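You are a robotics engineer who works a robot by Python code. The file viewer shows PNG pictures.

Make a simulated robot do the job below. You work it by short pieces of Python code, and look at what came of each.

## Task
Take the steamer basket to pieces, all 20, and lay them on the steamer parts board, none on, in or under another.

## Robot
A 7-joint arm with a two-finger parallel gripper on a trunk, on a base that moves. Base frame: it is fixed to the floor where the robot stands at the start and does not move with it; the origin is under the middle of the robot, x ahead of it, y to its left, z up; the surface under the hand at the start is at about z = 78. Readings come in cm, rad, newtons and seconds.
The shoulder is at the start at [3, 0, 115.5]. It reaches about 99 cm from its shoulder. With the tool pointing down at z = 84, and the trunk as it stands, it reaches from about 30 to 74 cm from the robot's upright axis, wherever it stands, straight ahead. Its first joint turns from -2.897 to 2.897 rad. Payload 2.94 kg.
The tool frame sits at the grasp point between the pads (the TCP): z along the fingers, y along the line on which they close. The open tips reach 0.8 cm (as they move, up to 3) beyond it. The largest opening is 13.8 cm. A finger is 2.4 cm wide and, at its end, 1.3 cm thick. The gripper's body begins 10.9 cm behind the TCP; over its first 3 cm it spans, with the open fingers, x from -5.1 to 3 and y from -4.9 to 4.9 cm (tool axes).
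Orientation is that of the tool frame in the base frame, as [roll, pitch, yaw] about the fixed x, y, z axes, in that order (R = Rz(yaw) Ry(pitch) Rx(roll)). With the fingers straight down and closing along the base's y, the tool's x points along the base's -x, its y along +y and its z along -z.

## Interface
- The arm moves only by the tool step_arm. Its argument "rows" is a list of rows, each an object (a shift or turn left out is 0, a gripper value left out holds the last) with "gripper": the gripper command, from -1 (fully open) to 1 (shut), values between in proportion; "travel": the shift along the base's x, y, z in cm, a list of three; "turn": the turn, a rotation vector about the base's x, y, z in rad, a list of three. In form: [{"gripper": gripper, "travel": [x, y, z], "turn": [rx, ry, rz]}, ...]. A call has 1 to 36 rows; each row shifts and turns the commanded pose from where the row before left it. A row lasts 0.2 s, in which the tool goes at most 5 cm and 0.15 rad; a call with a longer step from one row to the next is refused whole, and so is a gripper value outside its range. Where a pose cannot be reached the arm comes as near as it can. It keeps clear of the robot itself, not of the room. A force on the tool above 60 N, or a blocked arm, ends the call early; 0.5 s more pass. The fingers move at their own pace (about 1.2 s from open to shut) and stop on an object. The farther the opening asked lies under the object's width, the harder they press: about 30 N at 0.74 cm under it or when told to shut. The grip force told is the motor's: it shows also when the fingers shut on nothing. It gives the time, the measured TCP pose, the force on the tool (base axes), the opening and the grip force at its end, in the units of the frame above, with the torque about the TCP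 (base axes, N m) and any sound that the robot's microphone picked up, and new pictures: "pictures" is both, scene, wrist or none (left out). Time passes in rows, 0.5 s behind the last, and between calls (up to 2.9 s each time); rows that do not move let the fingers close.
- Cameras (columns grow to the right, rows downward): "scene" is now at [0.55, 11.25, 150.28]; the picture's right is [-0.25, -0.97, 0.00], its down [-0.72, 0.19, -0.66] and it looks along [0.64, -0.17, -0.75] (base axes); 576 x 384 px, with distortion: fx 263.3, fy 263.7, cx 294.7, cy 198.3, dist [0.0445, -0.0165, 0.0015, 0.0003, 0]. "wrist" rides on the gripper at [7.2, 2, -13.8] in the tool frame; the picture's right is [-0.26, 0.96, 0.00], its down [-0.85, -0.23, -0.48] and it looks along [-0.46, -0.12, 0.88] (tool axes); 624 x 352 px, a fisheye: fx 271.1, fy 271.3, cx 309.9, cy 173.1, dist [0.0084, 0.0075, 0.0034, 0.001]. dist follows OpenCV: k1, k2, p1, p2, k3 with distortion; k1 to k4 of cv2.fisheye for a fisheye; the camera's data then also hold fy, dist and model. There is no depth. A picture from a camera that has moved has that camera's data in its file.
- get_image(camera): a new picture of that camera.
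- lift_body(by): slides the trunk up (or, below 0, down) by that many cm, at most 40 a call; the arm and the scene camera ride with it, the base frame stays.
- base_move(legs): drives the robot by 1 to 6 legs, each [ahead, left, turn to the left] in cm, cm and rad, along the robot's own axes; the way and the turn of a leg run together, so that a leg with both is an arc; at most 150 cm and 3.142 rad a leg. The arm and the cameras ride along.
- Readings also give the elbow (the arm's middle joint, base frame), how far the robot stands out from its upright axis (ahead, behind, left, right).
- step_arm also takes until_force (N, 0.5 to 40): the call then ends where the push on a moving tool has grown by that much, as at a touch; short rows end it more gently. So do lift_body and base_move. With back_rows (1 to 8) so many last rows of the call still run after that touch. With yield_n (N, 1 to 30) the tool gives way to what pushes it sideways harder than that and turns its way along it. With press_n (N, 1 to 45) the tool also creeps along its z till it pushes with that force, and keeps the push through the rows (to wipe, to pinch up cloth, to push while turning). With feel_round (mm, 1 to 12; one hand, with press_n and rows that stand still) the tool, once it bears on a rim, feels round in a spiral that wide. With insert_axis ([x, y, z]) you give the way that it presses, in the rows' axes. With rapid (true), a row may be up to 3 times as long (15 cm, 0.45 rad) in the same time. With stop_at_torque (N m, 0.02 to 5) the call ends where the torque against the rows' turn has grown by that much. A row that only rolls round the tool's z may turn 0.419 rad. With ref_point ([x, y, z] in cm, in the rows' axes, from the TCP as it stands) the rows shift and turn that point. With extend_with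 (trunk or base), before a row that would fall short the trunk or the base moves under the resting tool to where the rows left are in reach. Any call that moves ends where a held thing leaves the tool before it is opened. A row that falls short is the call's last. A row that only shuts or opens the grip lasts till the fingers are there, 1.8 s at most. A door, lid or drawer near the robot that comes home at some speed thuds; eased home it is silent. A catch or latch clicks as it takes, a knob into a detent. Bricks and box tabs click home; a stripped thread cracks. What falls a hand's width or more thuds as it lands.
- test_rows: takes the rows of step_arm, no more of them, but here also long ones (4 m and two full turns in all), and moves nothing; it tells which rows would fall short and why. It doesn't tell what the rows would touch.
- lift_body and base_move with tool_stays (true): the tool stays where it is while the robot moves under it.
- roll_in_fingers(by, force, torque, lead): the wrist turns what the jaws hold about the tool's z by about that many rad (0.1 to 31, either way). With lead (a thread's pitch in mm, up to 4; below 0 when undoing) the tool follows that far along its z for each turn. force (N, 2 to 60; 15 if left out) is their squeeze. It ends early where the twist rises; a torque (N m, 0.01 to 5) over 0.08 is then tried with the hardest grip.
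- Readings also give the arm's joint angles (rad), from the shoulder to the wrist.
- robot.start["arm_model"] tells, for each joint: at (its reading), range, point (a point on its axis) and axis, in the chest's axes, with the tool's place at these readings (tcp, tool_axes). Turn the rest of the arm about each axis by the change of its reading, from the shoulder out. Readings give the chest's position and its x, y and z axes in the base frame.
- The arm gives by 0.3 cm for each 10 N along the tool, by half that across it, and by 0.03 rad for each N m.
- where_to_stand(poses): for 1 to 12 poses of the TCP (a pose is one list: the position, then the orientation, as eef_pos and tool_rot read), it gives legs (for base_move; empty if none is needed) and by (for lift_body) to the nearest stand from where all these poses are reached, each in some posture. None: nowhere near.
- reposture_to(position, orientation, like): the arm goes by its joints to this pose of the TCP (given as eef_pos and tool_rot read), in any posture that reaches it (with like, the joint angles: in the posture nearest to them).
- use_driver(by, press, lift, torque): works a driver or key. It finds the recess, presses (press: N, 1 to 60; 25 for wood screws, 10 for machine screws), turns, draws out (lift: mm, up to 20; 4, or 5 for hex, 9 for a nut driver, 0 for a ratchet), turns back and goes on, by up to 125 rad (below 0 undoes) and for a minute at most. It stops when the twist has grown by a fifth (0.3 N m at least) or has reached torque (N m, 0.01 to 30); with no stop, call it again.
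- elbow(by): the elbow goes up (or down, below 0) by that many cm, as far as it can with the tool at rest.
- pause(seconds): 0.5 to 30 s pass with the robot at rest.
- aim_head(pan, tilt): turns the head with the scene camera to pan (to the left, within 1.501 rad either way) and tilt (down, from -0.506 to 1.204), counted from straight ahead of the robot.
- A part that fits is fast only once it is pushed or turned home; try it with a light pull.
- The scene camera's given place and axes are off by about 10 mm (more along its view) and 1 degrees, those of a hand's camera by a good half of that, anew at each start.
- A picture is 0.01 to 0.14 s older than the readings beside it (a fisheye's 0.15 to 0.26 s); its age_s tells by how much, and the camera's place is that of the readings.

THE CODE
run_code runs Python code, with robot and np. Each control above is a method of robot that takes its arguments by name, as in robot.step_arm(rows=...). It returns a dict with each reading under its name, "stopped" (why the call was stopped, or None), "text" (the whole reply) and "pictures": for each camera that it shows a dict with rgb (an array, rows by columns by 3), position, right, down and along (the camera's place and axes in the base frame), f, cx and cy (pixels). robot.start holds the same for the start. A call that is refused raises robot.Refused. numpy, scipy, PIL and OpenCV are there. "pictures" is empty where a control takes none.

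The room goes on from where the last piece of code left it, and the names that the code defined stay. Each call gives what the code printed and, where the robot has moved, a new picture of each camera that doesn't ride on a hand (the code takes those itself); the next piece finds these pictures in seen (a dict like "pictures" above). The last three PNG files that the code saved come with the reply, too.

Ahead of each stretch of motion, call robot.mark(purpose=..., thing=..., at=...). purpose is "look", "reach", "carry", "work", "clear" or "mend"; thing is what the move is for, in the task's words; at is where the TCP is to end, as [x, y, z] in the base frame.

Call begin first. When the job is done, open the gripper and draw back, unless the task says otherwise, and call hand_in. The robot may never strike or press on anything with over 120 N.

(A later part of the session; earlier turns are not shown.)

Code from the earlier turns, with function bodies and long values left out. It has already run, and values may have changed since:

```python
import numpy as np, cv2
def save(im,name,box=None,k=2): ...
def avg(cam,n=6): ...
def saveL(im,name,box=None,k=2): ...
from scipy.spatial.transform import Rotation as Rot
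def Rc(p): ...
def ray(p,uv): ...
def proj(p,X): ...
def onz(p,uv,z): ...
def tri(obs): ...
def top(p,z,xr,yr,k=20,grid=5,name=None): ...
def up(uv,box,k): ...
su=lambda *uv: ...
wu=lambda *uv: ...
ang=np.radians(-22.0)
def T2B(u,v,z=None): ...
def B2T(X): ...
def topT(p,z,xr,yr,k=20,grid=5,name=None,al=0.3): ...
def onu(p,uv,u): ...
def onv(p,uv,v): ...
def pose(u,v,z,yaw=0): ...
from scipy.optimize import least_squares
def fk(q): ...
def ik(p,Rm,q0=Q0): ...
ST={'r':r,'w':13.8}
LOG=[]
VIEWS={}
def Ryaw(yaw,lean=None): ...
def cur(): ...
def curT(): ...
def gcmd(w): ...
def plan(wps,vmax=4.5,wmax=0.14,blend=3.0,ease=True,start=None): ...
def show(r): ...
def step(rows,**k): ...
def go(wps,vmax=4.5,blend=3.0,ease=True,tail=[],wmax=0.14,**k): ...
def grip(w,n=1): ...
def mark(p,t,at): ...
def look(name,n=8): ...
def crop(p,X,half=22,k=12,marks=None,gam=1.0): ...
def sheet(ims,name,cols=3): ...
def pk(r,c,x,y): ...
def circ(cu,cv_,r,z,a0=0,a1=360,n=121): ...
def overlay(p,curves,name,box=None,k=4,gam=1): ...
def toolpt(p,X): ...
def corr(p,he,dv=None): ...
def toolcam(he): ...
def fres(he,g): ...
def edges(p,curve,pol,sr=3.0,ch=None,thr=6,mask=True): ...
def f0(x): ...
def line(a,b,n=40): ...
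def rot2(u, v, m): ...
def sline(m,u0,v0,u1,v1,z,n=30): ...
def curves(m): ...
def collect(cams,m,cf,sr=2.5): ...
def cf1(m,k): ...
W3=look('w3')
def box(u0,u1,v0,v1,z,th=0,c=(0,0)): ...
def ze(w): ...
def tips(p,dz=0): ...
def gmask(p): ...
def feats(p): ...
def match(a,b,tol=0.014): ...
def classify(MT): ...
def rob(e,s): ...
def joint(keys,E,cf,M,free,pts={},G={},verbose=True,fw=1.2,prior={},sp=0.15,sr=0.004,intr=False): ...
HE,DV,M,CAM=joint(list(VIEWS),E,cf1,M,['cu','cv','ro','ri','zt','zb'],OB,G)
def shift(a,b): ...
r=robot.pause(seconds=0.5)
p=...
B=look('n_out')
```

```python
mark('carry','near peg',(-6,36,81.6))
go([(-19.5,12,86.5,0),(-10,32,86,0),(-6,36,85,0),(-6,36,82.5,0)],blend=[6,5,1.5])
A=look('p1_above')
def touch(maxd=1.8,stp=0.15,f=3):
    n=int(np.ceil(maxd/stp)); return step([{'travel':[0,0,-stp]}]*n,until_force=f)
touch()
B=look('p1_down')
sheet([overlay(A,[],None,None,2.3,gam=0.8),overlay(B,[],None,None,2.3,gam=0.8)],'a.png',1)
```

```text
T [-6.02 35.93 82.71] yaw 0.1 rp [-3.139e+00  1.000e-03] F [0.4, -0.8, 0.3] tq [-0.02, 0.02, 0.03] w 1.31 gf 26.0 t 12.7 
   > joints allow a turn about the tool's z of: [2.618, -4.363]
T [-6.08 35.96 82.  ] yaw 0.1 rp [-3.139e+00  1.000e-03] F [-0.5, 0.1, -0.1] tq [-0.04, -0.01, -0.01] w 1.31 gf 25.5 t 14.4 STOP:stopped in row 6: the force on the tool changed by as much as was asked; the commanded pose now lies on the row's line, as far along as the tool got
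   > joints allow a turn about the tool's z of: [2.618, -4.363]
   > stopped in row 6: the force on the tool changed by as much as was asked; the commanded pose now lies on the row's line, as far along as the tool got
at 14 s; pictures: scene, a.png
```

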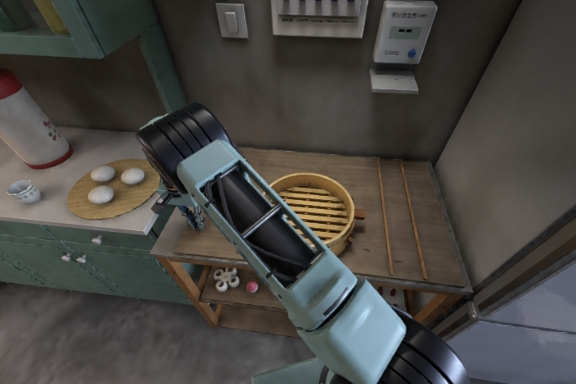

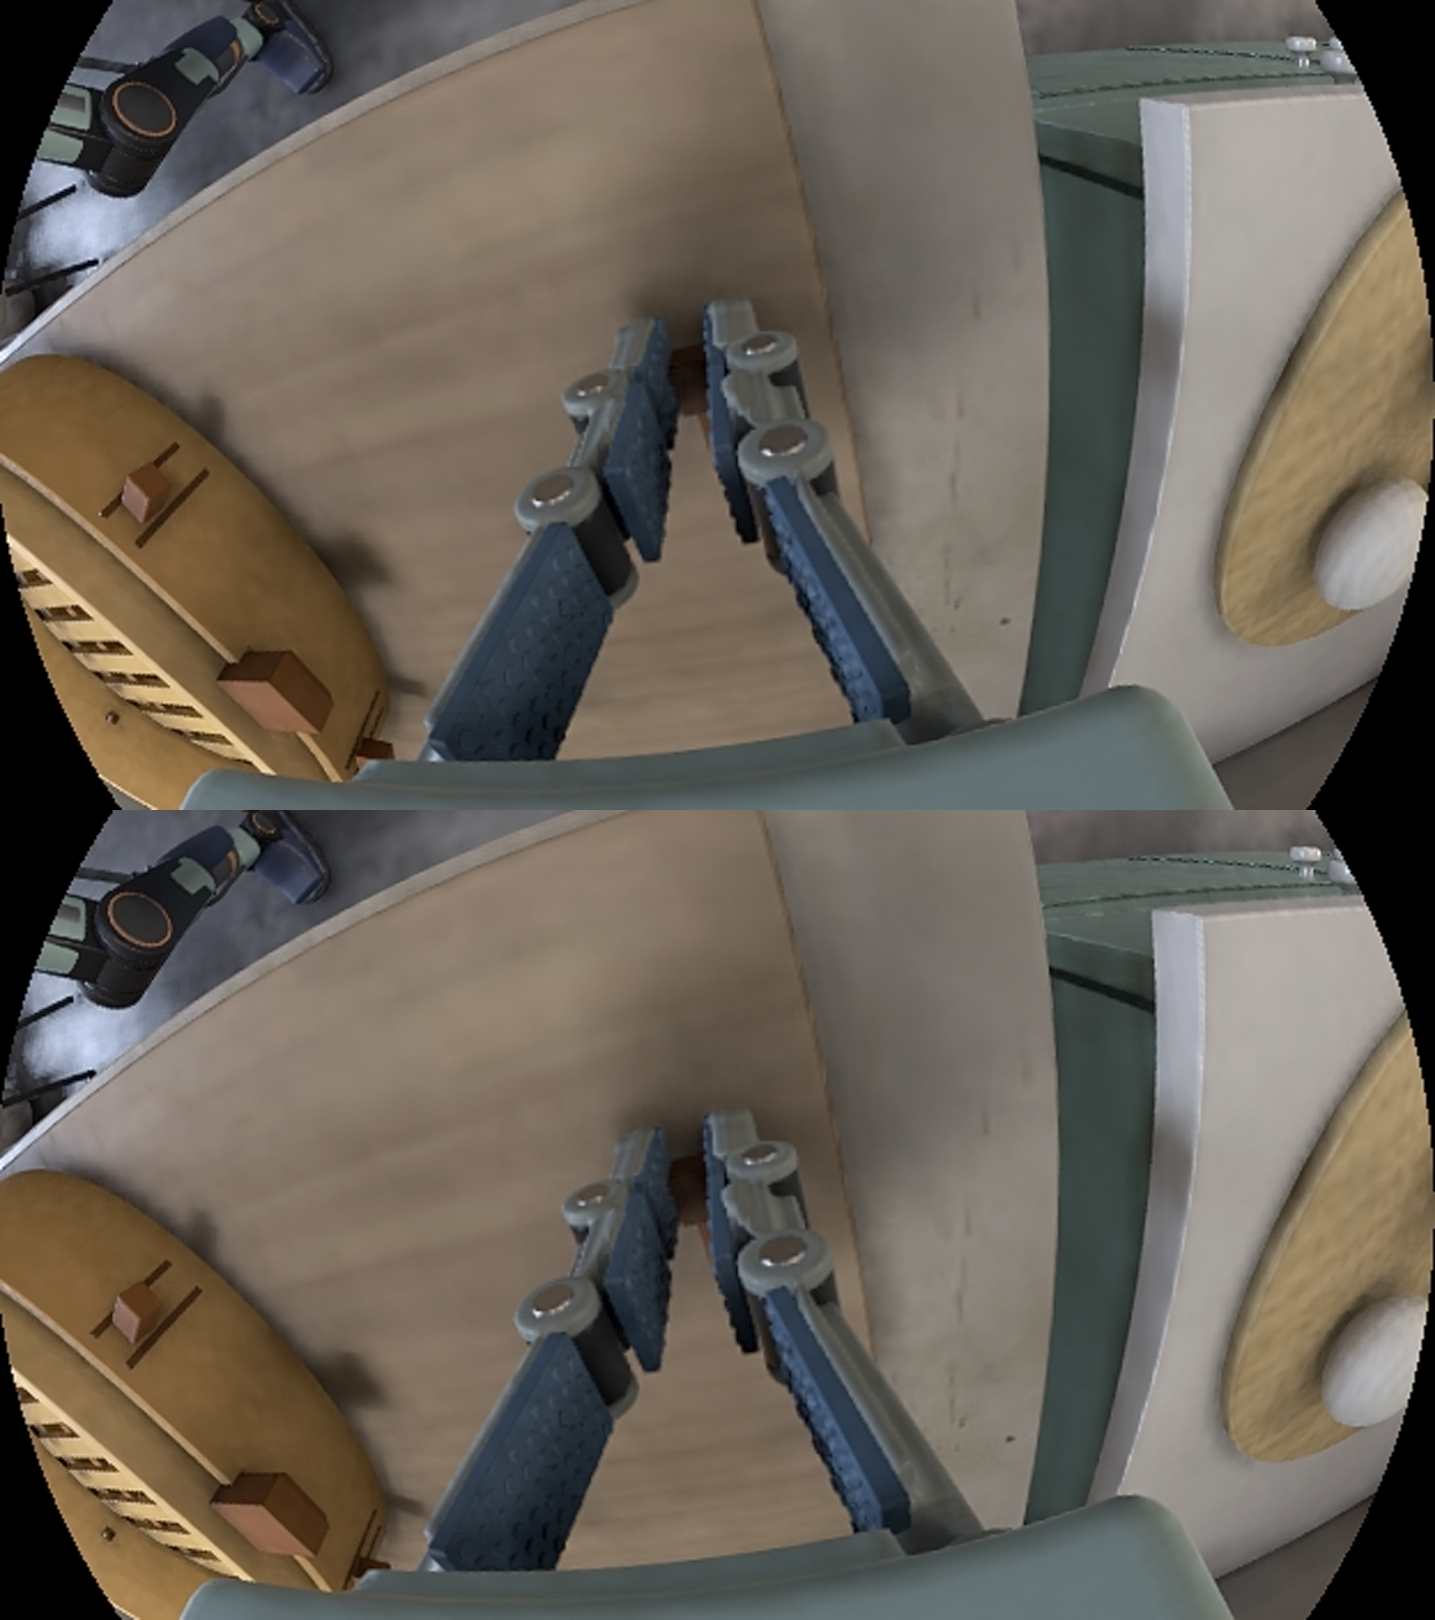

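```python
PC=np.array([0.69,1.68]); PTH=0.4
def pol(a,r,z): a=np.radians(a+PTH); return (PC[0]+r*np.cos(a),PC[1]+r*np.sin(a),z)
mark('clear','near peg',(-6,36,86))
grip(2.8)
mark('reach','near-left peg',pol(120,17.0,85.5))
p,_=curT()
go([(p[0],p[1],87.5,0,3.0),pol(120,17.6,89.5)+(-55,),pol(120,17.1,88.3)+(-59.6,)],blend=[3,1])
A=look('nl_above'); c=corr(A,HE)
def pegbox(a,z=83.85): return box(15.6,17.1,-0.65,0.65,z,np.radians(a+PTH),PC)
overlay(c,[pegbox(120),pegbox(120,82.65),pegbox(60),circ(M['cu'],M['cv'],M['ro'],M['zt'])]+tips(A),'a.png',(150,50,520,290),4,gam=0.8);
```

```text
T [-6.07 36.01 82.15] yaw 0.1 rp [-3.139e+00  1.000e-03] F [-0.2, -0.1, 1.6] tq [0.01, 0.02, -0.02] w 2.76 gf 0.0 t 14.9 
   > mean force: [0.02, -0.07, 1.56]
   > joints allow a turn about the tool's z of: [2.618, -4.363]
T [-8.09 16.25 88.05] yaw -59.8 rp [-3.141e+00  1.000e-03] F [0.1, 0.1, -0.7] tq [0.0, -0.01, 0.01] w 3.01 gf 0.0 t 17.4 
   > joints allow a turn about the tool's z of: [2.094, -5.585]
at 17 s; pictures: scene, a.png
```

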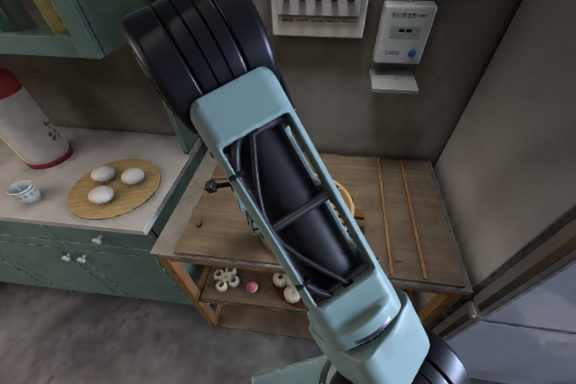

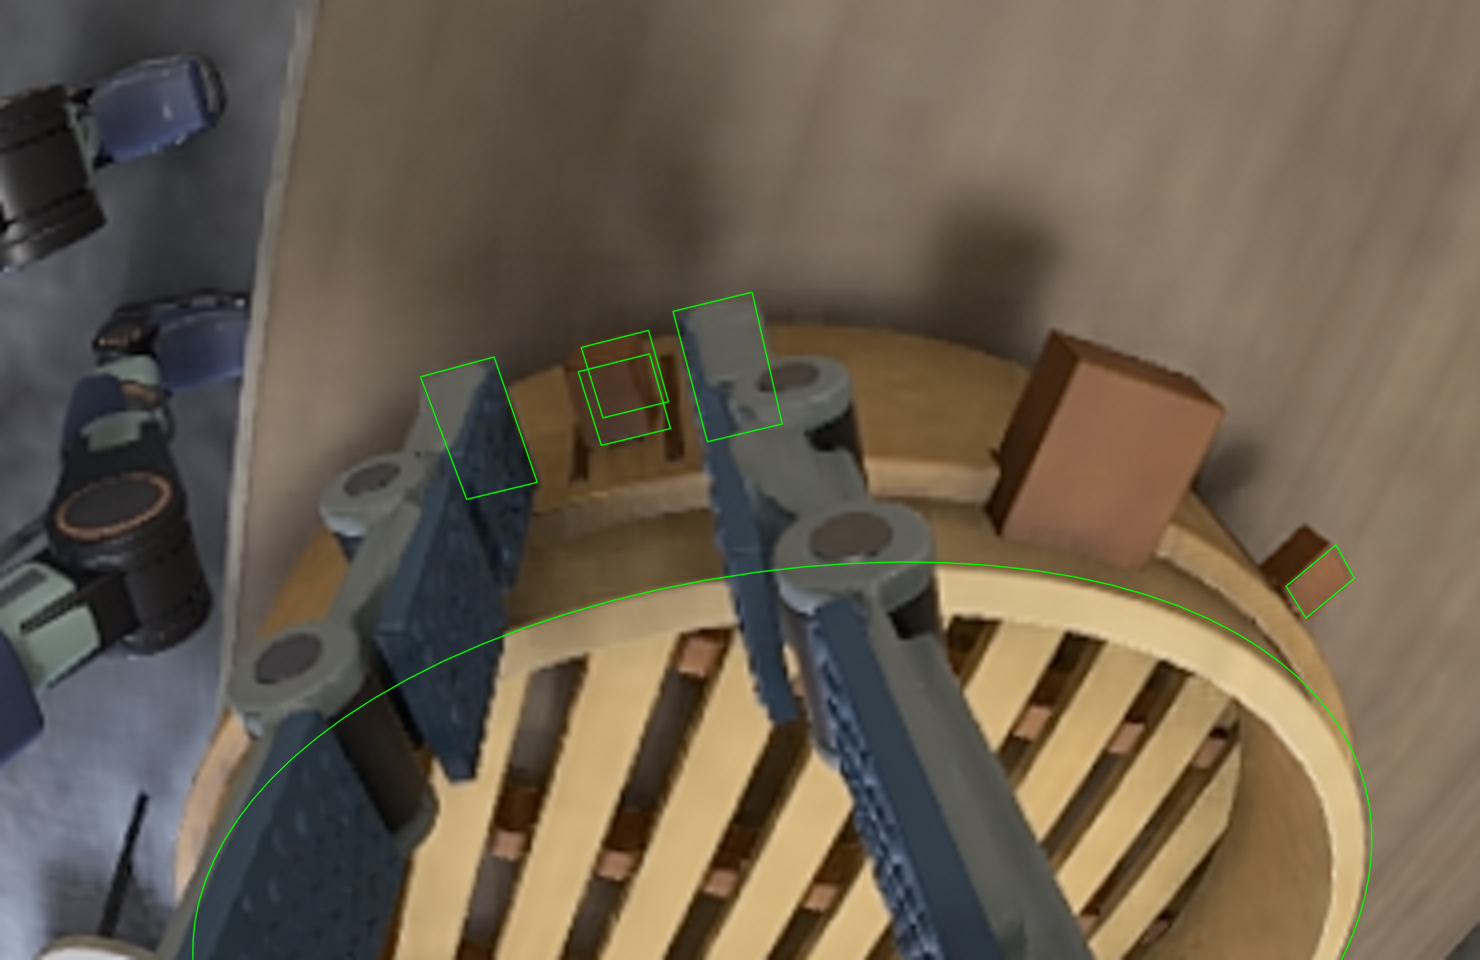

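```python
def rimfit(p,sr=4,plot=None):
    c=corr(p,HE); c0=np.array([M['cu'],M['cv']]); gm=gmask(p)
    for s in (sr,2):
        e=[t for t in edges(c,circ(c0[0],c0[1],M['ro'],M['zt'],n=241),-1,s,thr=8) if gm[int(t[1][1]),int(t[1][0])]]
        X=B2T(onz(c,np.array([t[1] for t in e]),M['zt'])); wt=20/np.linalg.norm(T2B(X[:,0],X[:,1],M['zt'])-c['position'],axis=1)
        f=least_squares(lambda q:np.r_[wt*(np.hypot(X[:,0]-q[0],X[:,1]-q[1])-M['ro'])],c0,loss='cauchy',f_scale=0.05); c0=f.x
    print('rim',c0.round(2),len(e),np.median(np.abs(f.fun)).round(3)); return c0
for k in ('w3','n_grip','n_out','p1_above','nl_above'): print(k,end=' '); rimfit(VIEWS[k])
p,y=curT(); ty=np.array([-np.sin(np.radians(y)),np.cos(np.radians(y))])
tg=np.array(pol(120,17.0,85.45)); tg[:2]-=0.17*ty
def pull(a,yaw,name):
    p,_=curT(); d=np.array([np.cos(np.radians(a+PTH)),np.sin(np.radians(a+PTH))]); e=p[:2]+3.6*d
    mark('work',name,(e[0],e[1],p[2]))
    return go([(e[0],e[1],p[2],yaw)],vmax=0.6,ease=False,until_force=12)
r=go([tuple(tg)+(-59.6,)],vmax=2.0,until_force=8)
if not r['stopped']:
    r=grip(0.4)
    if 1.1<r['width']<1.5:
        r=pull(120,-59.6,'near-left peg'); B=look('nl_out'); overlay(B,[],'a.png',(150,50,520,290),4,gam=0.7); print(r['elbow'])
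```

```text
w3 rim [0.89 1.8 ] 33 0.019
n_grip rim [0.93 1.7 ] 26 0.002
n_out numpy/_core/fromnumeric.py:3860: RuntimeWarning: Mean of empty slice.
  return _methods._mean(a, axis=axis, dtype=dtype,
numpy/_core/_methods.py:144: RuntimeWarning: invalid value encountered in scalar divide
  ret = ret.dtype.type(ret / rcount)
rim [0.69 1.68] 0 nan
p1_above rim [0.87 1.32] 15 0.002
nl_above rim [0.52 1.54] 29 0.009
T [-7.91 16.51 85.42] yaw -59.2 rp [-3.141  0.   ] F [-0.1, 0.4, -0.4] tq [0.0, 0.01, 0.02] w 3.01 gf 0.0 t 18.8 
   > joints allow a turn about the tool's z of: [2.094, -5.585]
T [-7.92 16.5  85.4 ] yaw -59.2 rp [-3.141  0.   ] F [1.0, -0.9, 0.3] tq [-0.01, -0.01, -0.01] w 1.3 gf 23.1 t 19.6 
   > mean force: [0.07, -0.11, -0.27]
   > joints allow a turn about the tool's z of: [2.094, -5.585]
T [-9.75 19.46 85.4 ] yaw -59.8 rp [3.141e+00 2.000e-03] F [-0.5, 1.1, 0.1] tq [-0.01, -0.03, 0.0] w 1.3 gf 23.1 t 21.6 
   > joints allow a turn about the tool's z of: [2.094, -5.585]
[35.68, 21.41, 139.56]
at 22 s; pictures: scene, a.png
```

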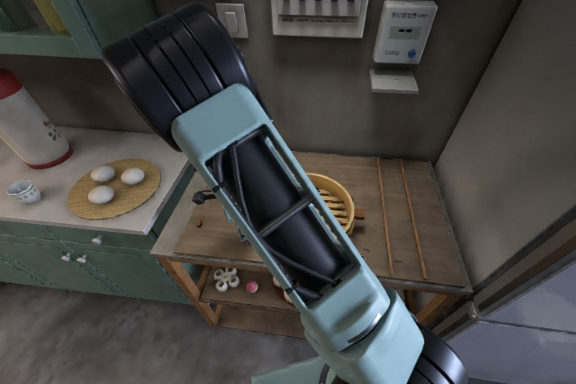

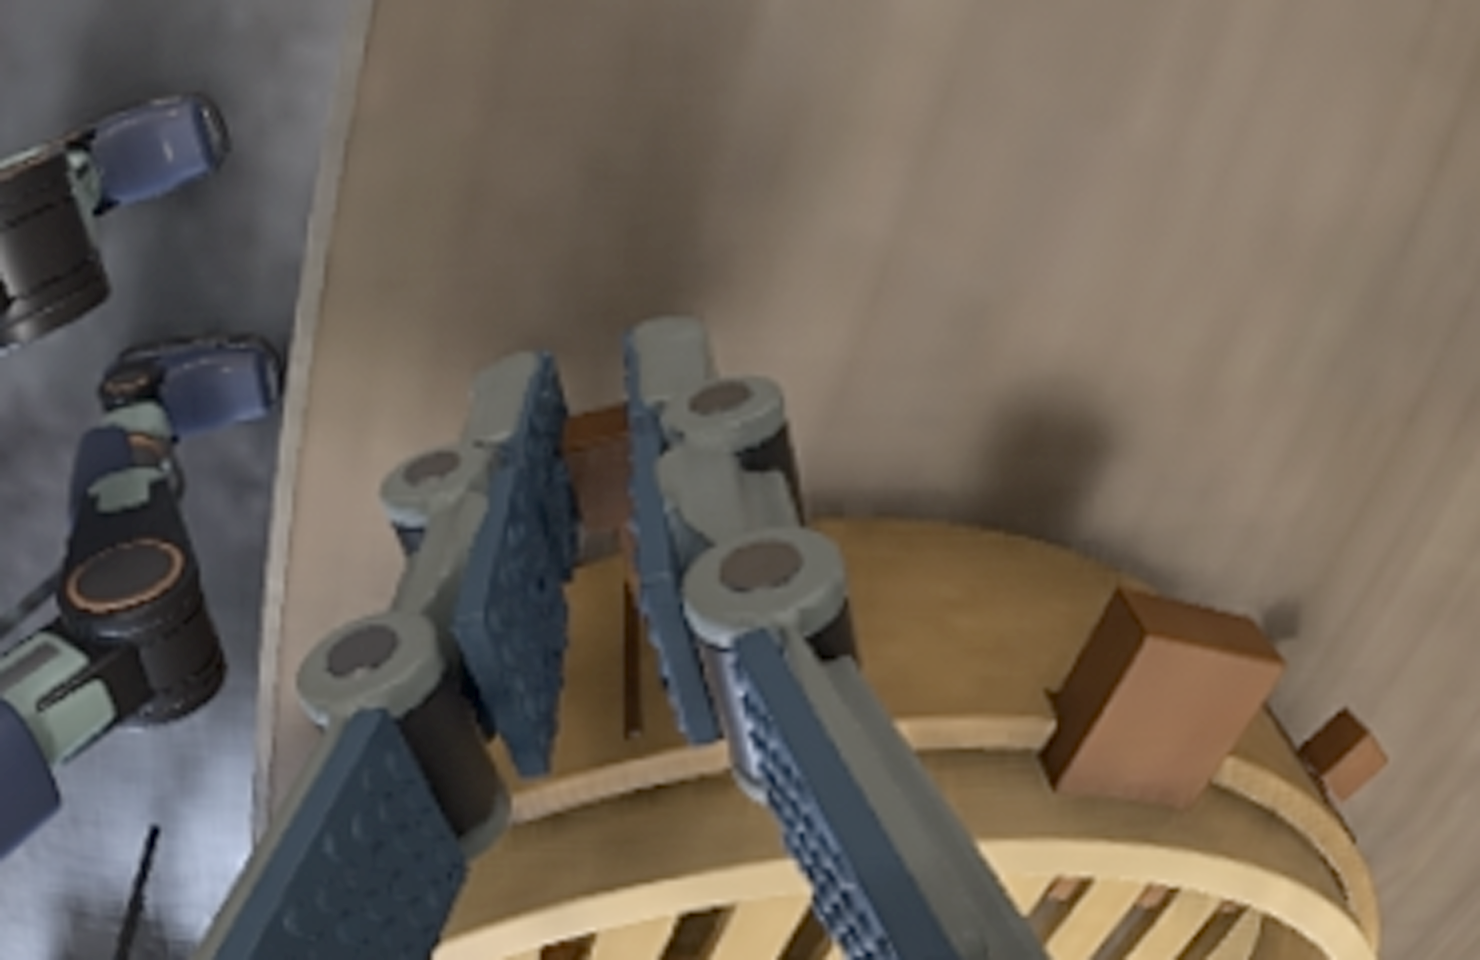

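```python
import warnings; warnings.filterwarnings('ignore')
def meas():
    r=ST['r']; return np.array(r['eef_pos'],float),Rot.from_euler('xyz',r['tool_rot']).as_matrix()
ST['cmd']=list(meas())
def cur(): return ST['cmd'][0].copy(),ST['cmd'][1].copy()
def yawof(R): y=R[:,1]; return np.degrees(np.arctan2(-y[0],y[1])-ang)
def show(r):
    p,R=meas(); pc,Rm=cur()
    print('T',B2T(p).round(2),'yaw %.1f'%yawof(R),'err',(B2T(p)-B2T(pc)).round(2),(Rot.from_matrix(R@Rm.T).as_rotvec()*1000).round(0),'F',r.get('mean force',r['contact_force']),'tq',r['ft_torque'],'w',r['width'],'gf',r['grip_force'],'t',r['time_s'],'STOP:'+str(r['stopped'])[:90] if r['stopped'] else '')
    known=('time_s','eef_pos','tool_rot','contact_force','ft_torque','width','grip_force','joint angles','elbow','trunk','robot x','stands','chest','head','joints allow','stopped in','mean force')
    for l in r['text'].split('\n'):
        if not l.startswith(known): print('   >',l)
def step(rows,**k):
    r=robot.step_arm(rows=rows,**k); ST['r']=r; LOG.append(r); p,R=cur(); pm,Rm=meas()
    P=[p]; Rs=[R]
    for t in rows:
        P.append(P[-1]+t.get('travel',[0,0,0])); Rs.append(Rot.from_rotvec(t.get('turn',[0,0,0])).as_matrix()@Rs[-1])
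    if r['stopped'] or any(q in k for q in ('press_n','yield_n')):
        P=np.array(P); D=np.concatenate([np.linspace(P[i],P[i+1],40) for i in range(len(rows))]); j=np.argmin(np.linalg.norm(D-pm,axis=1))
        ST['cmd']=[D[j],Rs[min(j//40+1,len(rows))]]
        if np.linalg.norm(D[j]-pm)>0.35 or any(q in k for q in ('press_n','yield_n')): ST['cmd']=[pm,Rm]
        show(r)
    else:
        ST['cmd']=[P[-1],Rs[-1]]; show(r)
        if np.linalg.norm(r['contact_force'])<3:
            a=0.15; ST['cmd']=[P[-1]+a*(pm-P[-1]),Rot.from_rotvec(a*Rot.from_matrix(Rm@Rs[-1].T).as_rotvec()).as_matrix()@Rs[-1]]
    return r
def look(name,n=8):
    p=avg('wrist',n); p['tcp']=meas(); p['cmd']=cur(); p['q']=ST['r']['joint angles']; p['w']=ST['r']['width']; VIEWS[name]=p; return p
def laypeg(name,via,spot,yaw=0,blend=None):
    mark('carry',name,spot+(82.0,))
    r=go(via+[spot+(85,yaw),spot+(82.55,yaw)],blend=blend or [4]*len(via)+[1.5])
    if r['stopped']: raise RuntimeError('stopped')
    touch(1.2)
    mark('clear',name,spot+(87,)); grip(2.8)
laypeg('near-left peg',[(-11,23,86,-45)],(-6,31))
mark('reach','far-left peg',pol(60,17.0,85.5))
go([(-6,31,87.5,0,3.0),(3,26,91,30),pol(60,18.2,91)+(57,),pol(60,17.05,88.4)+(60.4,)],blend=[3,5,1.5])
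A=look('fl_above'); c=corr(A,HE); rimfit(A)
overlay(c,[pegbox(60),pegbox(60,82.65),circ(M['cu'],M['cv'],M['ro'],M['zt'])]+tips(A),'a.png',(120,0,490,240),4,gam=0.8);
```

```text
T [-6.1  31.03 82.72] yaw -0.3 err [-0.1   0.03  0.17] [ 8.  2. -5.] F [1.1, -0.3, -0.6] tq [0.01, -0.01, 0.0] w 1.3 gf 22.9 t 24.0 
T [-6.14 30.98 81.99] yaw -0.3 err [-0.13 -0.02 -0.  ] [ 5.  3. -4.] F [0.6, 0.3, 0.1] tq [0.0, -0.02, 0.02] w 1.3 gf 23.2 t 26.0 STOP:stopped in row 7: the force on the tool changed by as much as was asked; the commanded pos
T [-6.09 31.07 82.07] yaw -0.3 err [-0.08  0.06  0.08] [ 6. -0. -4.] F [0.21, 0.53, 1.46] tq [0.01, 0.0, 0.04] w 2.76 gf 0.1 t 26.5 
T [ 9.09 16.6  88.36] yaw 60.6 err [-0.02  0.1  -0.04] [0. 4. 3.] F [0.8, 0.2, -0.2] tq [0.0, 0.02, 0.03] w 2.98 gf 0.0 t 29.2 
rim [0.58 1.95] 70 0.013
at 29 s; pictures: scene, a.png
```

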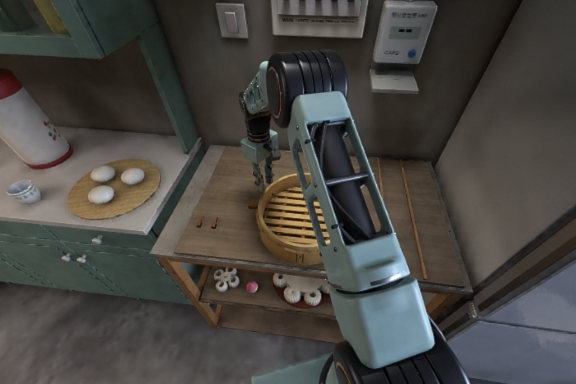

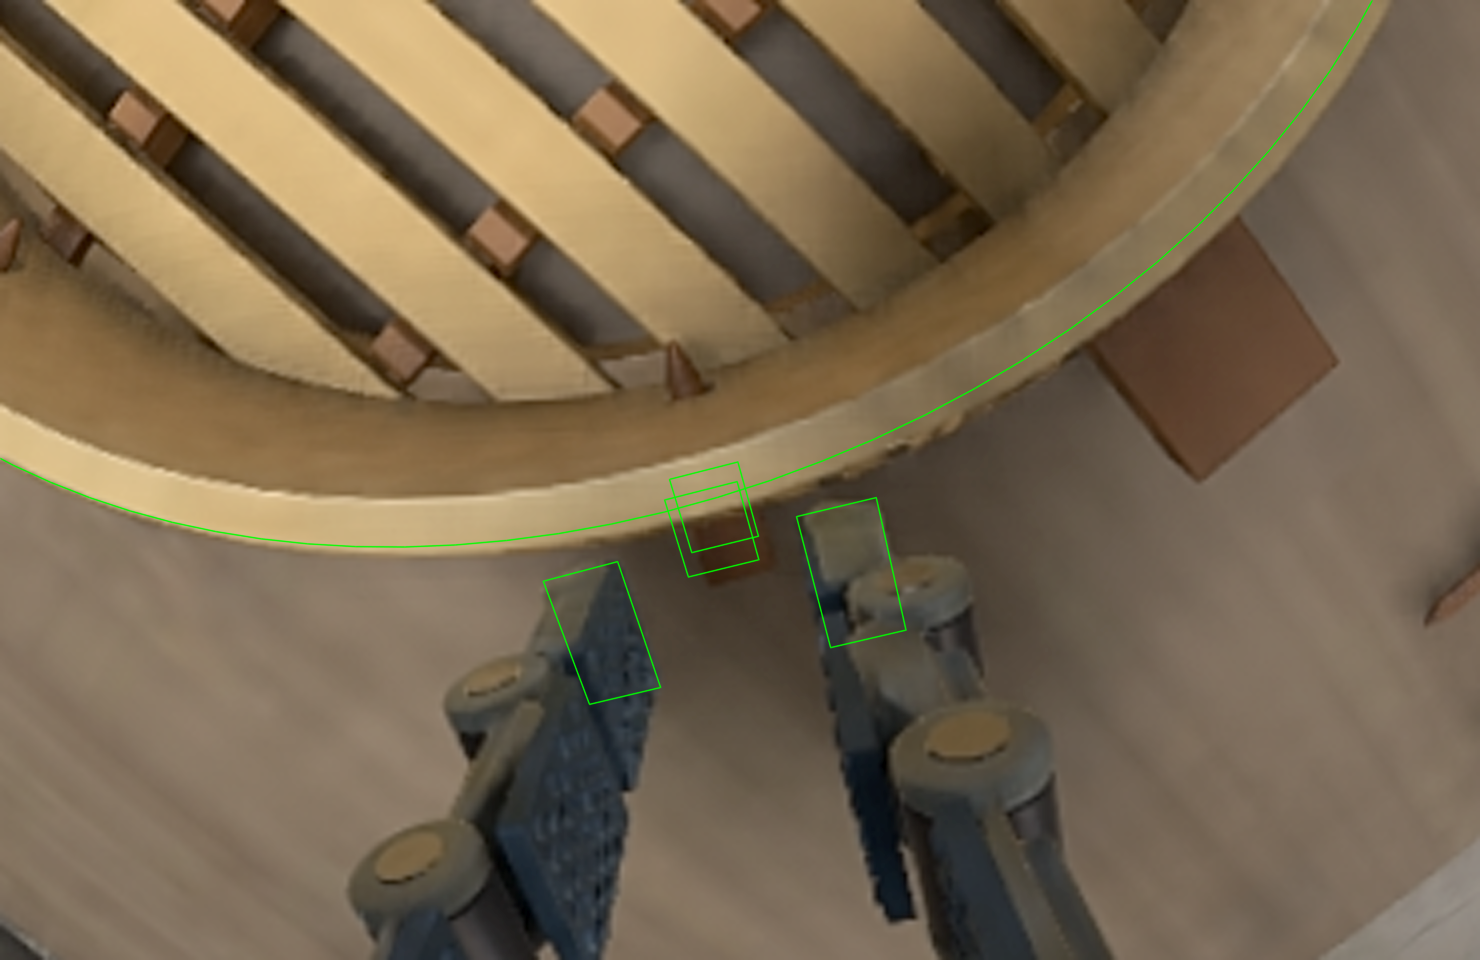

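```python
def pegend(A,uvs,bx=(120,0),k=4): return B2T(onz(corr(A,HE),up(uvs,bx,k),83.85)).mean(0)
e=pegend(A,[(711,587),(776,570)]); print(e,pol(60,17.1,83.85))
def takepeg(e,a,yaw,name):
    d=np.array([np.cos(np.radians(a+PTH)),np.sin(np.radians(a+PTH))]); tg=e[:2]-0.1*d
    r=go([(tg[0],tg[1],85.45,yaw)],vmax=2.0,until_force=8)
    if r['stopped']: raise RuntimeError('stopped')
    r=grip(0.4)
    if not 1.1<r['width']<1.5: raise RuntimeError('grip')
    r=pull(a,yaw,name)
    if r['stopped']: raise RuntimeError('stopped')
def pull(a,yaw,name):
    p,_=curT(); d=np.array([np.cos(np.radians(a+PTH)),np.sin(np.radians(a+PTH))]); e=p[:2]+3.8*d
    mark('work',name,(e[0],e[1],p[2]))
    return go([(e[0],e[1],p[2],yaw)],vmax=0.6,ease=False,until_force=12)
takepeg(e,60,60.4,'far-left peg')
B=look('fl_out'); overlay(B,[],'a.png',(120,0,490,240),4,gam=0.7);
```

```text
[ 9.02036214 16.96133812 83.85      ] (np.float64(9.136405918590352), np.float64(16.548363294539246), 83.85)
T [ 8.9  16.91 85.37] yaw 60.5 err [-0.07  0.03 -0.08] [-1.  3.  2.] F [0.4, -0.6, -0.8] tq [0.01, 0.0, 0.03] w 2.98 gf 0.1 t 30.9 
T [ 8.96 16.88 85.37] yaw 60.6 err [-0.   -0.   -0.07] [-1.  1.  3.] F [0.06, -0.24, -0.02] tq [-0.02, 0.0, 0.01] w 1.29 gf 25.6 t 31.7 
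T [10.75 20.27 85.44] yaw 60.5 err [-0.09  0.09  0.01] [-1.  2.  1.] F [0.7, -0.1, -0.4] tq [0.01, 0.06, 0.05] w 1.29 gf 25.9 t 33.8
at 34 s; pictures: scene, a.png
```

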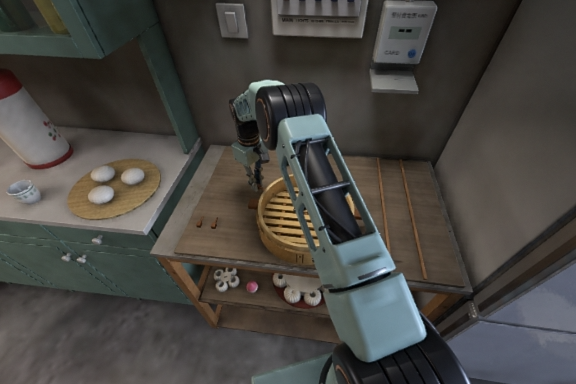

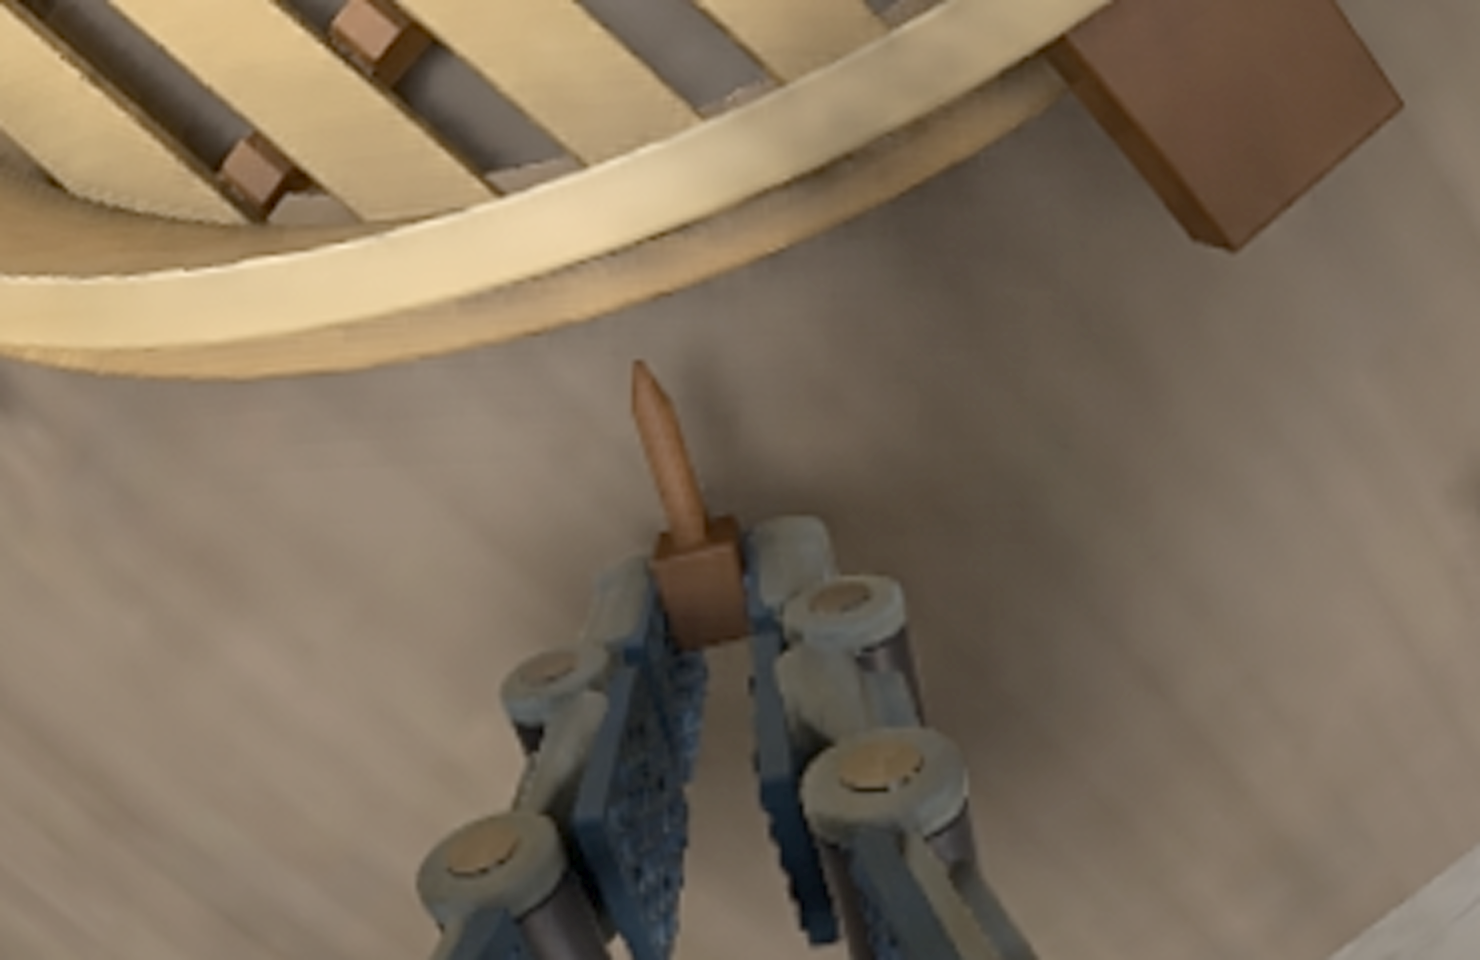

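```python
laypeg('far-left peg',[(10,26,86,40)],(3.8,33.5))
mark('reach','far peg',pol(0,17.0,85.5))
go([(3.8,33.5,88.5,0,3.0),(13,15,93,0),pol(0,17.8,92)+(0.4,),pol(0,17.1,88.4)+(0.4,)],blend=[3,6,2])
A=look('f_above'); c=corr(A,HE); rimfit(A)
overlay(c,[pegbox(0),circ(M['cu'],M['cv'],M['ro'],M['zt'])]+tips(A),'a.png',(120,0,490,240),4,gam=0.8);
```

```text
T [ 3.94 33.56 82.45] yaw -0.1 err [ 0.14  0.06 -0.1 ] [-1.  2. -2.] F [0.8, 0.8, -0.2] tq [-0.03, 0.03, 0.0] w 1.29 gf 25.9 t 36.1 
T [ 3.79 33.65 82.02] yaw 0.1 err [-0.03  0.14  0.  ] [-4.  2.  2.] F [-0.7, 0.2, 0.0] tq [-0.03, 0.0, 0.02] w 1.29 gf 25.7 t 37.8 STOP:stopped in row 6: the force on the tool changed by as much as was asked; the commanded pos
T [ 3.87 33.46 82.18] yaw -0.1 err [ 0.05 -0.04  0.16] [-0.  3. -1.] F [-0.41, -0.36, 1.69] tq [0.02, 0.0, -0.02] w 2.76 gf 0.0 t 38.4 
T [17.66  1.91 88.29] yaw 0.4 err [-0.13  0.11 -0.11] [-4.  6. -1.] F [-0.1, 0.7, -0.8] tq [0.02, -0.02, 0.0] w 2.96 gf 0.0 t 41.2 
rim [0.84 1.65] 72 0.02
at 41 s; pictures: scene, a.png
```

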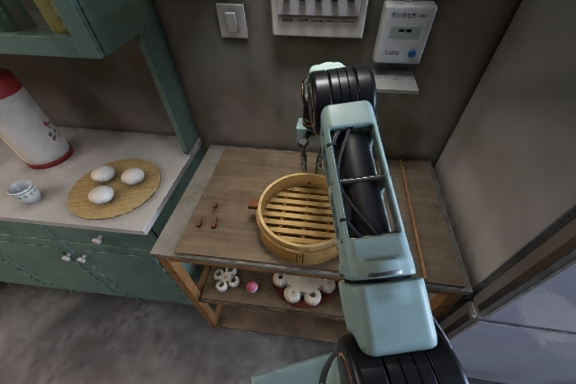

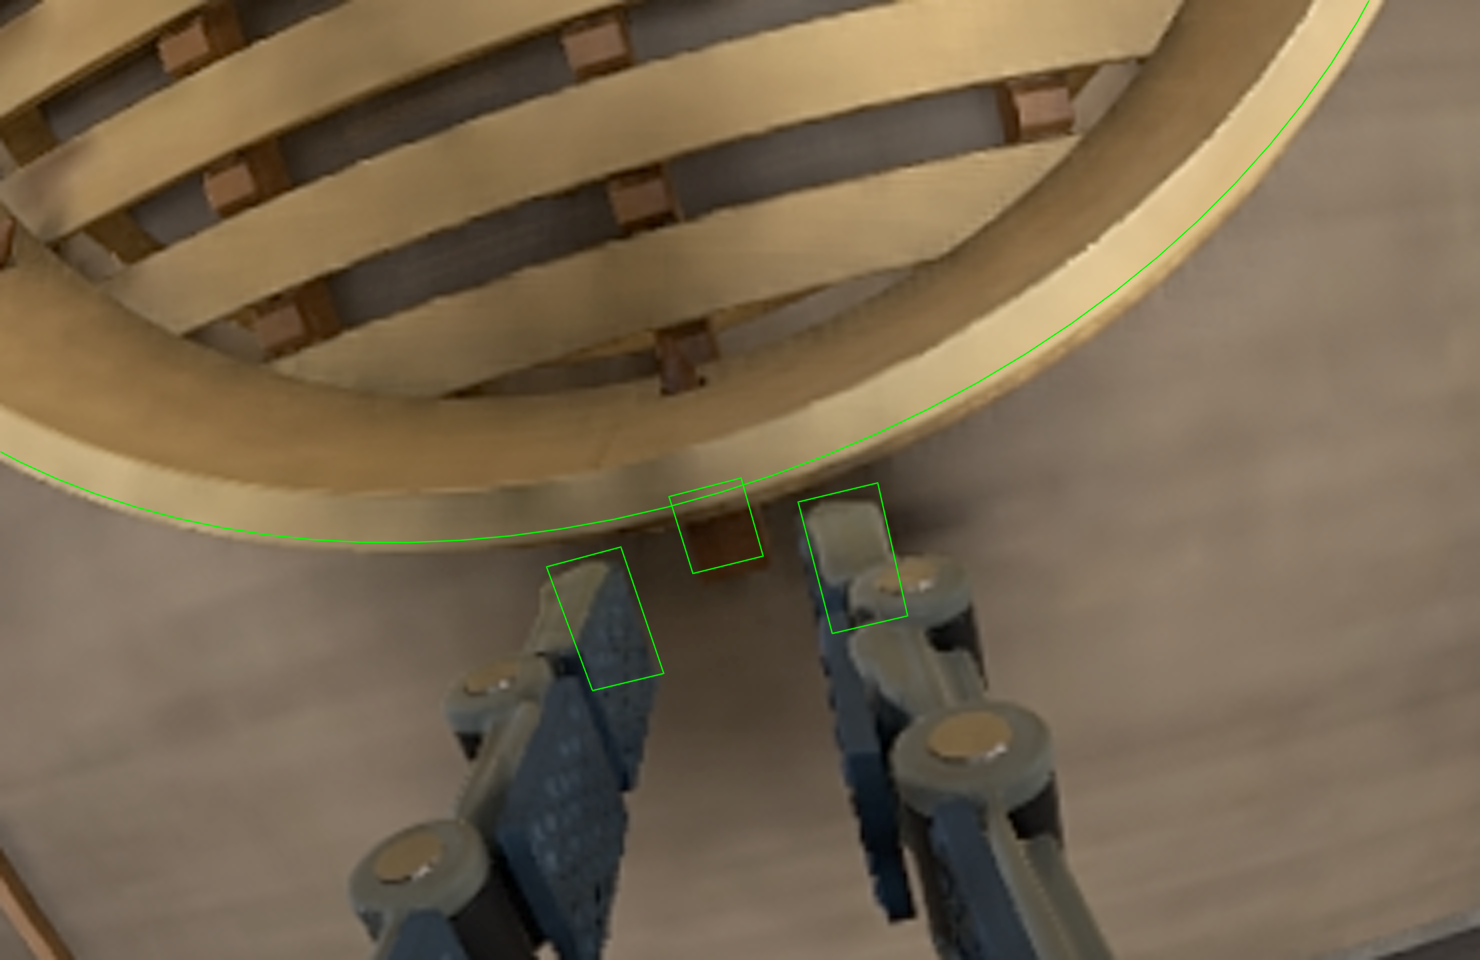

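```python
def ccam(A,pose=None):
    t,R=pose or A.get('cmd',A['tcp']); c=toolcam(HE); q=dict(A); q['position']=t+R@c['position']; q['right'],q['down'],q['along']=Rc(c)@R.T
    q.pop('R_raw',None); q.pop('p_raw',None); q['tcp']=(t,R); return q
def pegend(A,uvs,bx=(120,0),k=4): return B2T(onz(ccam(A),up(uvs,bx,k),83.85)).mean(0)
e=pegend(A,[(702,584),(768,568)]); print(e,pol(0,17.1,83.85))
takepeg(e,0,0.4,'far peg')
laypeg('far peg',[(21,12,86,0),(13,24,86,0)],(3.8,28.5),blend=[5,5,1.5])
mark('reach','far-right peg',pol(-60,17.0,85.5))
go([(3.8,28.5,92.5,0,3.0),(6,10,94,-25),pol(-60,17.6,93.5)+(-57,),pol(-60,17.2,88.4)+(-59.6,)],blend=[4,6,2])
A=look('fr_above'); c=ccam(A)
overlay(c,[pegbox(-60),circ(M['cu'],M['cv'],M['ro'],M['zt'])]+tips(c),'a.png',(120,0,490,240),4,gam=0.7);
```

```text
[18.04269955  1.89502458 83.85      ] (np.float64(17.789583285062253), np.float64(1.7993795510951425), 83.85)
T [17.86  2.01 85.41] yaw 0.4 err [-0.08  0.11 -0.04] [-4.  6. -1.] F [-0.1, 0.3, 0.6] tq [0.03, 0.03, 0.0] w 2.96 gf 0.0 t 42.9 
T [17.86  2.02 85.46] yaw 0.4 err [-0.07  0.11  0.02] [-3.  5. -1.] F [-0.18, 0.06, 0.6] tq [0.0, -0.01, 0.02] w 1.29 gf 25.4 t 43.6 
T [21.64  1.8  85.54] yaw 0.4 err [-0.08 -0.16  0.09] [2. 4. 0.] F [-0.2, 0.6, -0.6] tq [-0.02, 0.02, 0.02] w 1.29 gf 25.2 t 45.6 
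T [ 3.75 28.48 82.66] yaw -0.1 err [-0.05 -0.02  0.11] [ 4.  2. -2.] F [0.4, 0.8, -0.8] tq [0.01, 0.04, -0.01] w 1.29 gf 24.8 t 48.1 
T [ 3.88 28.48 81.99] yaw -0.1 err [ 0.08 -0.02  0.  ] [ 3.  2. -1.] F [-0.1, -0.8, -0.2] tq [-0.02, -0.01, 0.02] w 1.29 gf 25.1 t 49.8 STOP:stopped in row 6: the force on the tool changed by as much as was asked; the commanded pos
T [ 3.9  28.6  82.15] yaw -0.1 err [0.11 0.11 0.16] [ 3.  1. -1.] F [0.35, 0.69, 1.4] tq [-0.05, -0.04, 0.0] w 2.76 gf 0.1 t 50.4 
T [  9.33 -13.17  88.34] yaw -59.6 err [-0.06 -0.02 -0.06] [ 2.  2. -0.] F [0.4, 0.5, -0.9] tq [0.02, 0.0, 0.02] w 3.05 gf 0.0 t 53.9
at 54 s; pictures: scene, a.png
```

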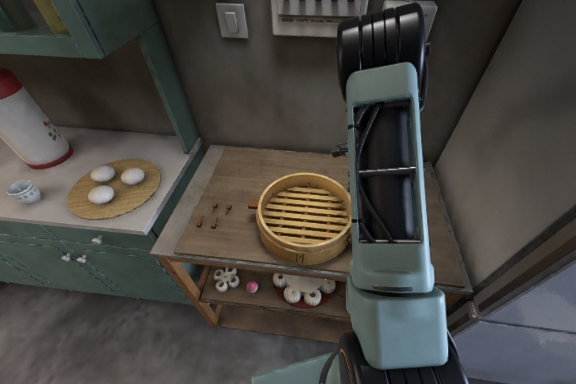

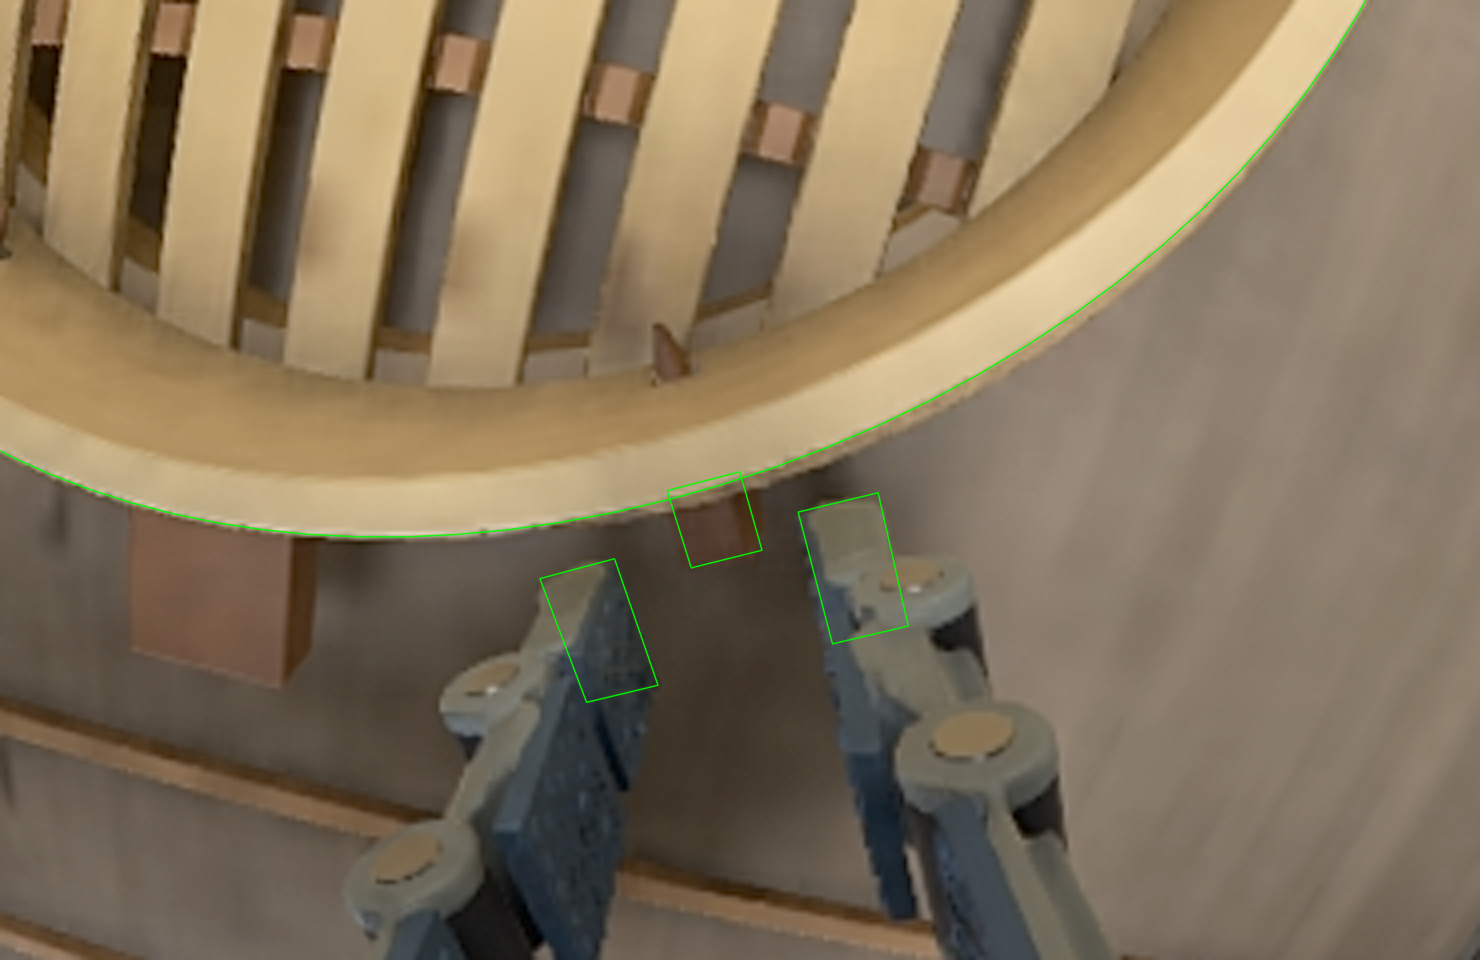

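```python
e=pegend(A,[(686,567),(749,552)]); print(e,pol(-60,17.1,83.85))
takepeg(e,-60,-59.6,'far-right peg')
p,_=curT()
laypeg('far-right peg',[(p[0]+0.3,p[1]-0.5,93.5,-55),(6,12,94,-15),(3.8,23.8,93,0)],(3.8,23.8),blend=[3,6,3,1.5])
mark('reach','near-right peg',pol(-120,17.0,85.5))
go([(3.8,23.8,93,0,3.0),(-3,3,94,30),pol(-120,17.6,93.5)+(57,),pol(-120,17.2,88.4)+(60.4,)],blend=[4,6,2])
A=look('nr_above'); c=ccam(A)
overlay(c,[pegbox(-120),pegbox(-120,82.65),circ(M['cu'],M['cv'],M['ro'],M['zt'])]+tips(c),'a.png',(120,50,490,290),4,gam=0.7);
```

```text
[  9.21208465 -13.13277743  83.85      ] (np.float64(9.3431773664719), np.float64(-13.068983743444104), 83.85)
T [  9.14 -13.28  85.44] yaw -59.6 err [-0.02 -0.24 -0.01] [2. 2. 1.] F [-0.3, 0.0, -0.6] tq [0.01, -0.02, -0.04] w 3.05 gf 0.0 t 55.6 
T [  9.11 -13.04  85.42] yaw -59.6 err [-0.05  0.04 -0.03] [ 2.  1. -0.] F [0.69, 0.43, 0.1] tq [0.0, -0.06, -0.03] w 1.34 gf 21.0 t 56.4 
T [ 10.96 -16.35  85.33] yaw -59.6 err [-0.11 -0.   -0.11] [2. 2. 1.] F [0.7, -0.9, -0.5] tq [-0.04, -0.04, 0.01] w 1.34 gf 21.2 t 58.4 
T [ 3.77 23.88 82.53] yaw -0.1 err [-0.03  0.08 -0.02] [ 6. -3. -2.] F [-0.2, -0.2, -1.0] tq [-0.01, 0.01, 0.0] w 1.34 gf 20.9 t 61.9 
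T [ 3.8  23.75 82.14] yaw -0.1 err [ 0.   -0.06  0.  ] [ 5. -3. -1.] F [0.5, -0.1, 0.5] tq [0.0, 0.0, -0.01] w 1.27 gf 21.1 t 63.5 STOP:stopped in row 6: the force on the tool changed by as much as was asked; the commanded pos
T [ 4.01 23.79 82.21] yaw -0.1 err [ 0.21 -0.02  0.07] [-4.  2. -1.] F [0.02, -0.86, 1.65] tq [0.02, 0.01, 0.01] w 2.74 gf 0.1 t 64.1 
T [ -7.78 -13.33  88.27] yaw 60.4 err [ 0.02 -0.05 -0.13] [ 3.  1. -1.] F [-0.1, -0.4, 0.9] tq [-0.02, -0.02, 0.0] w 2.96 gf 0.1 t 67.4
at 67 s; pictures: scene, a.png
```

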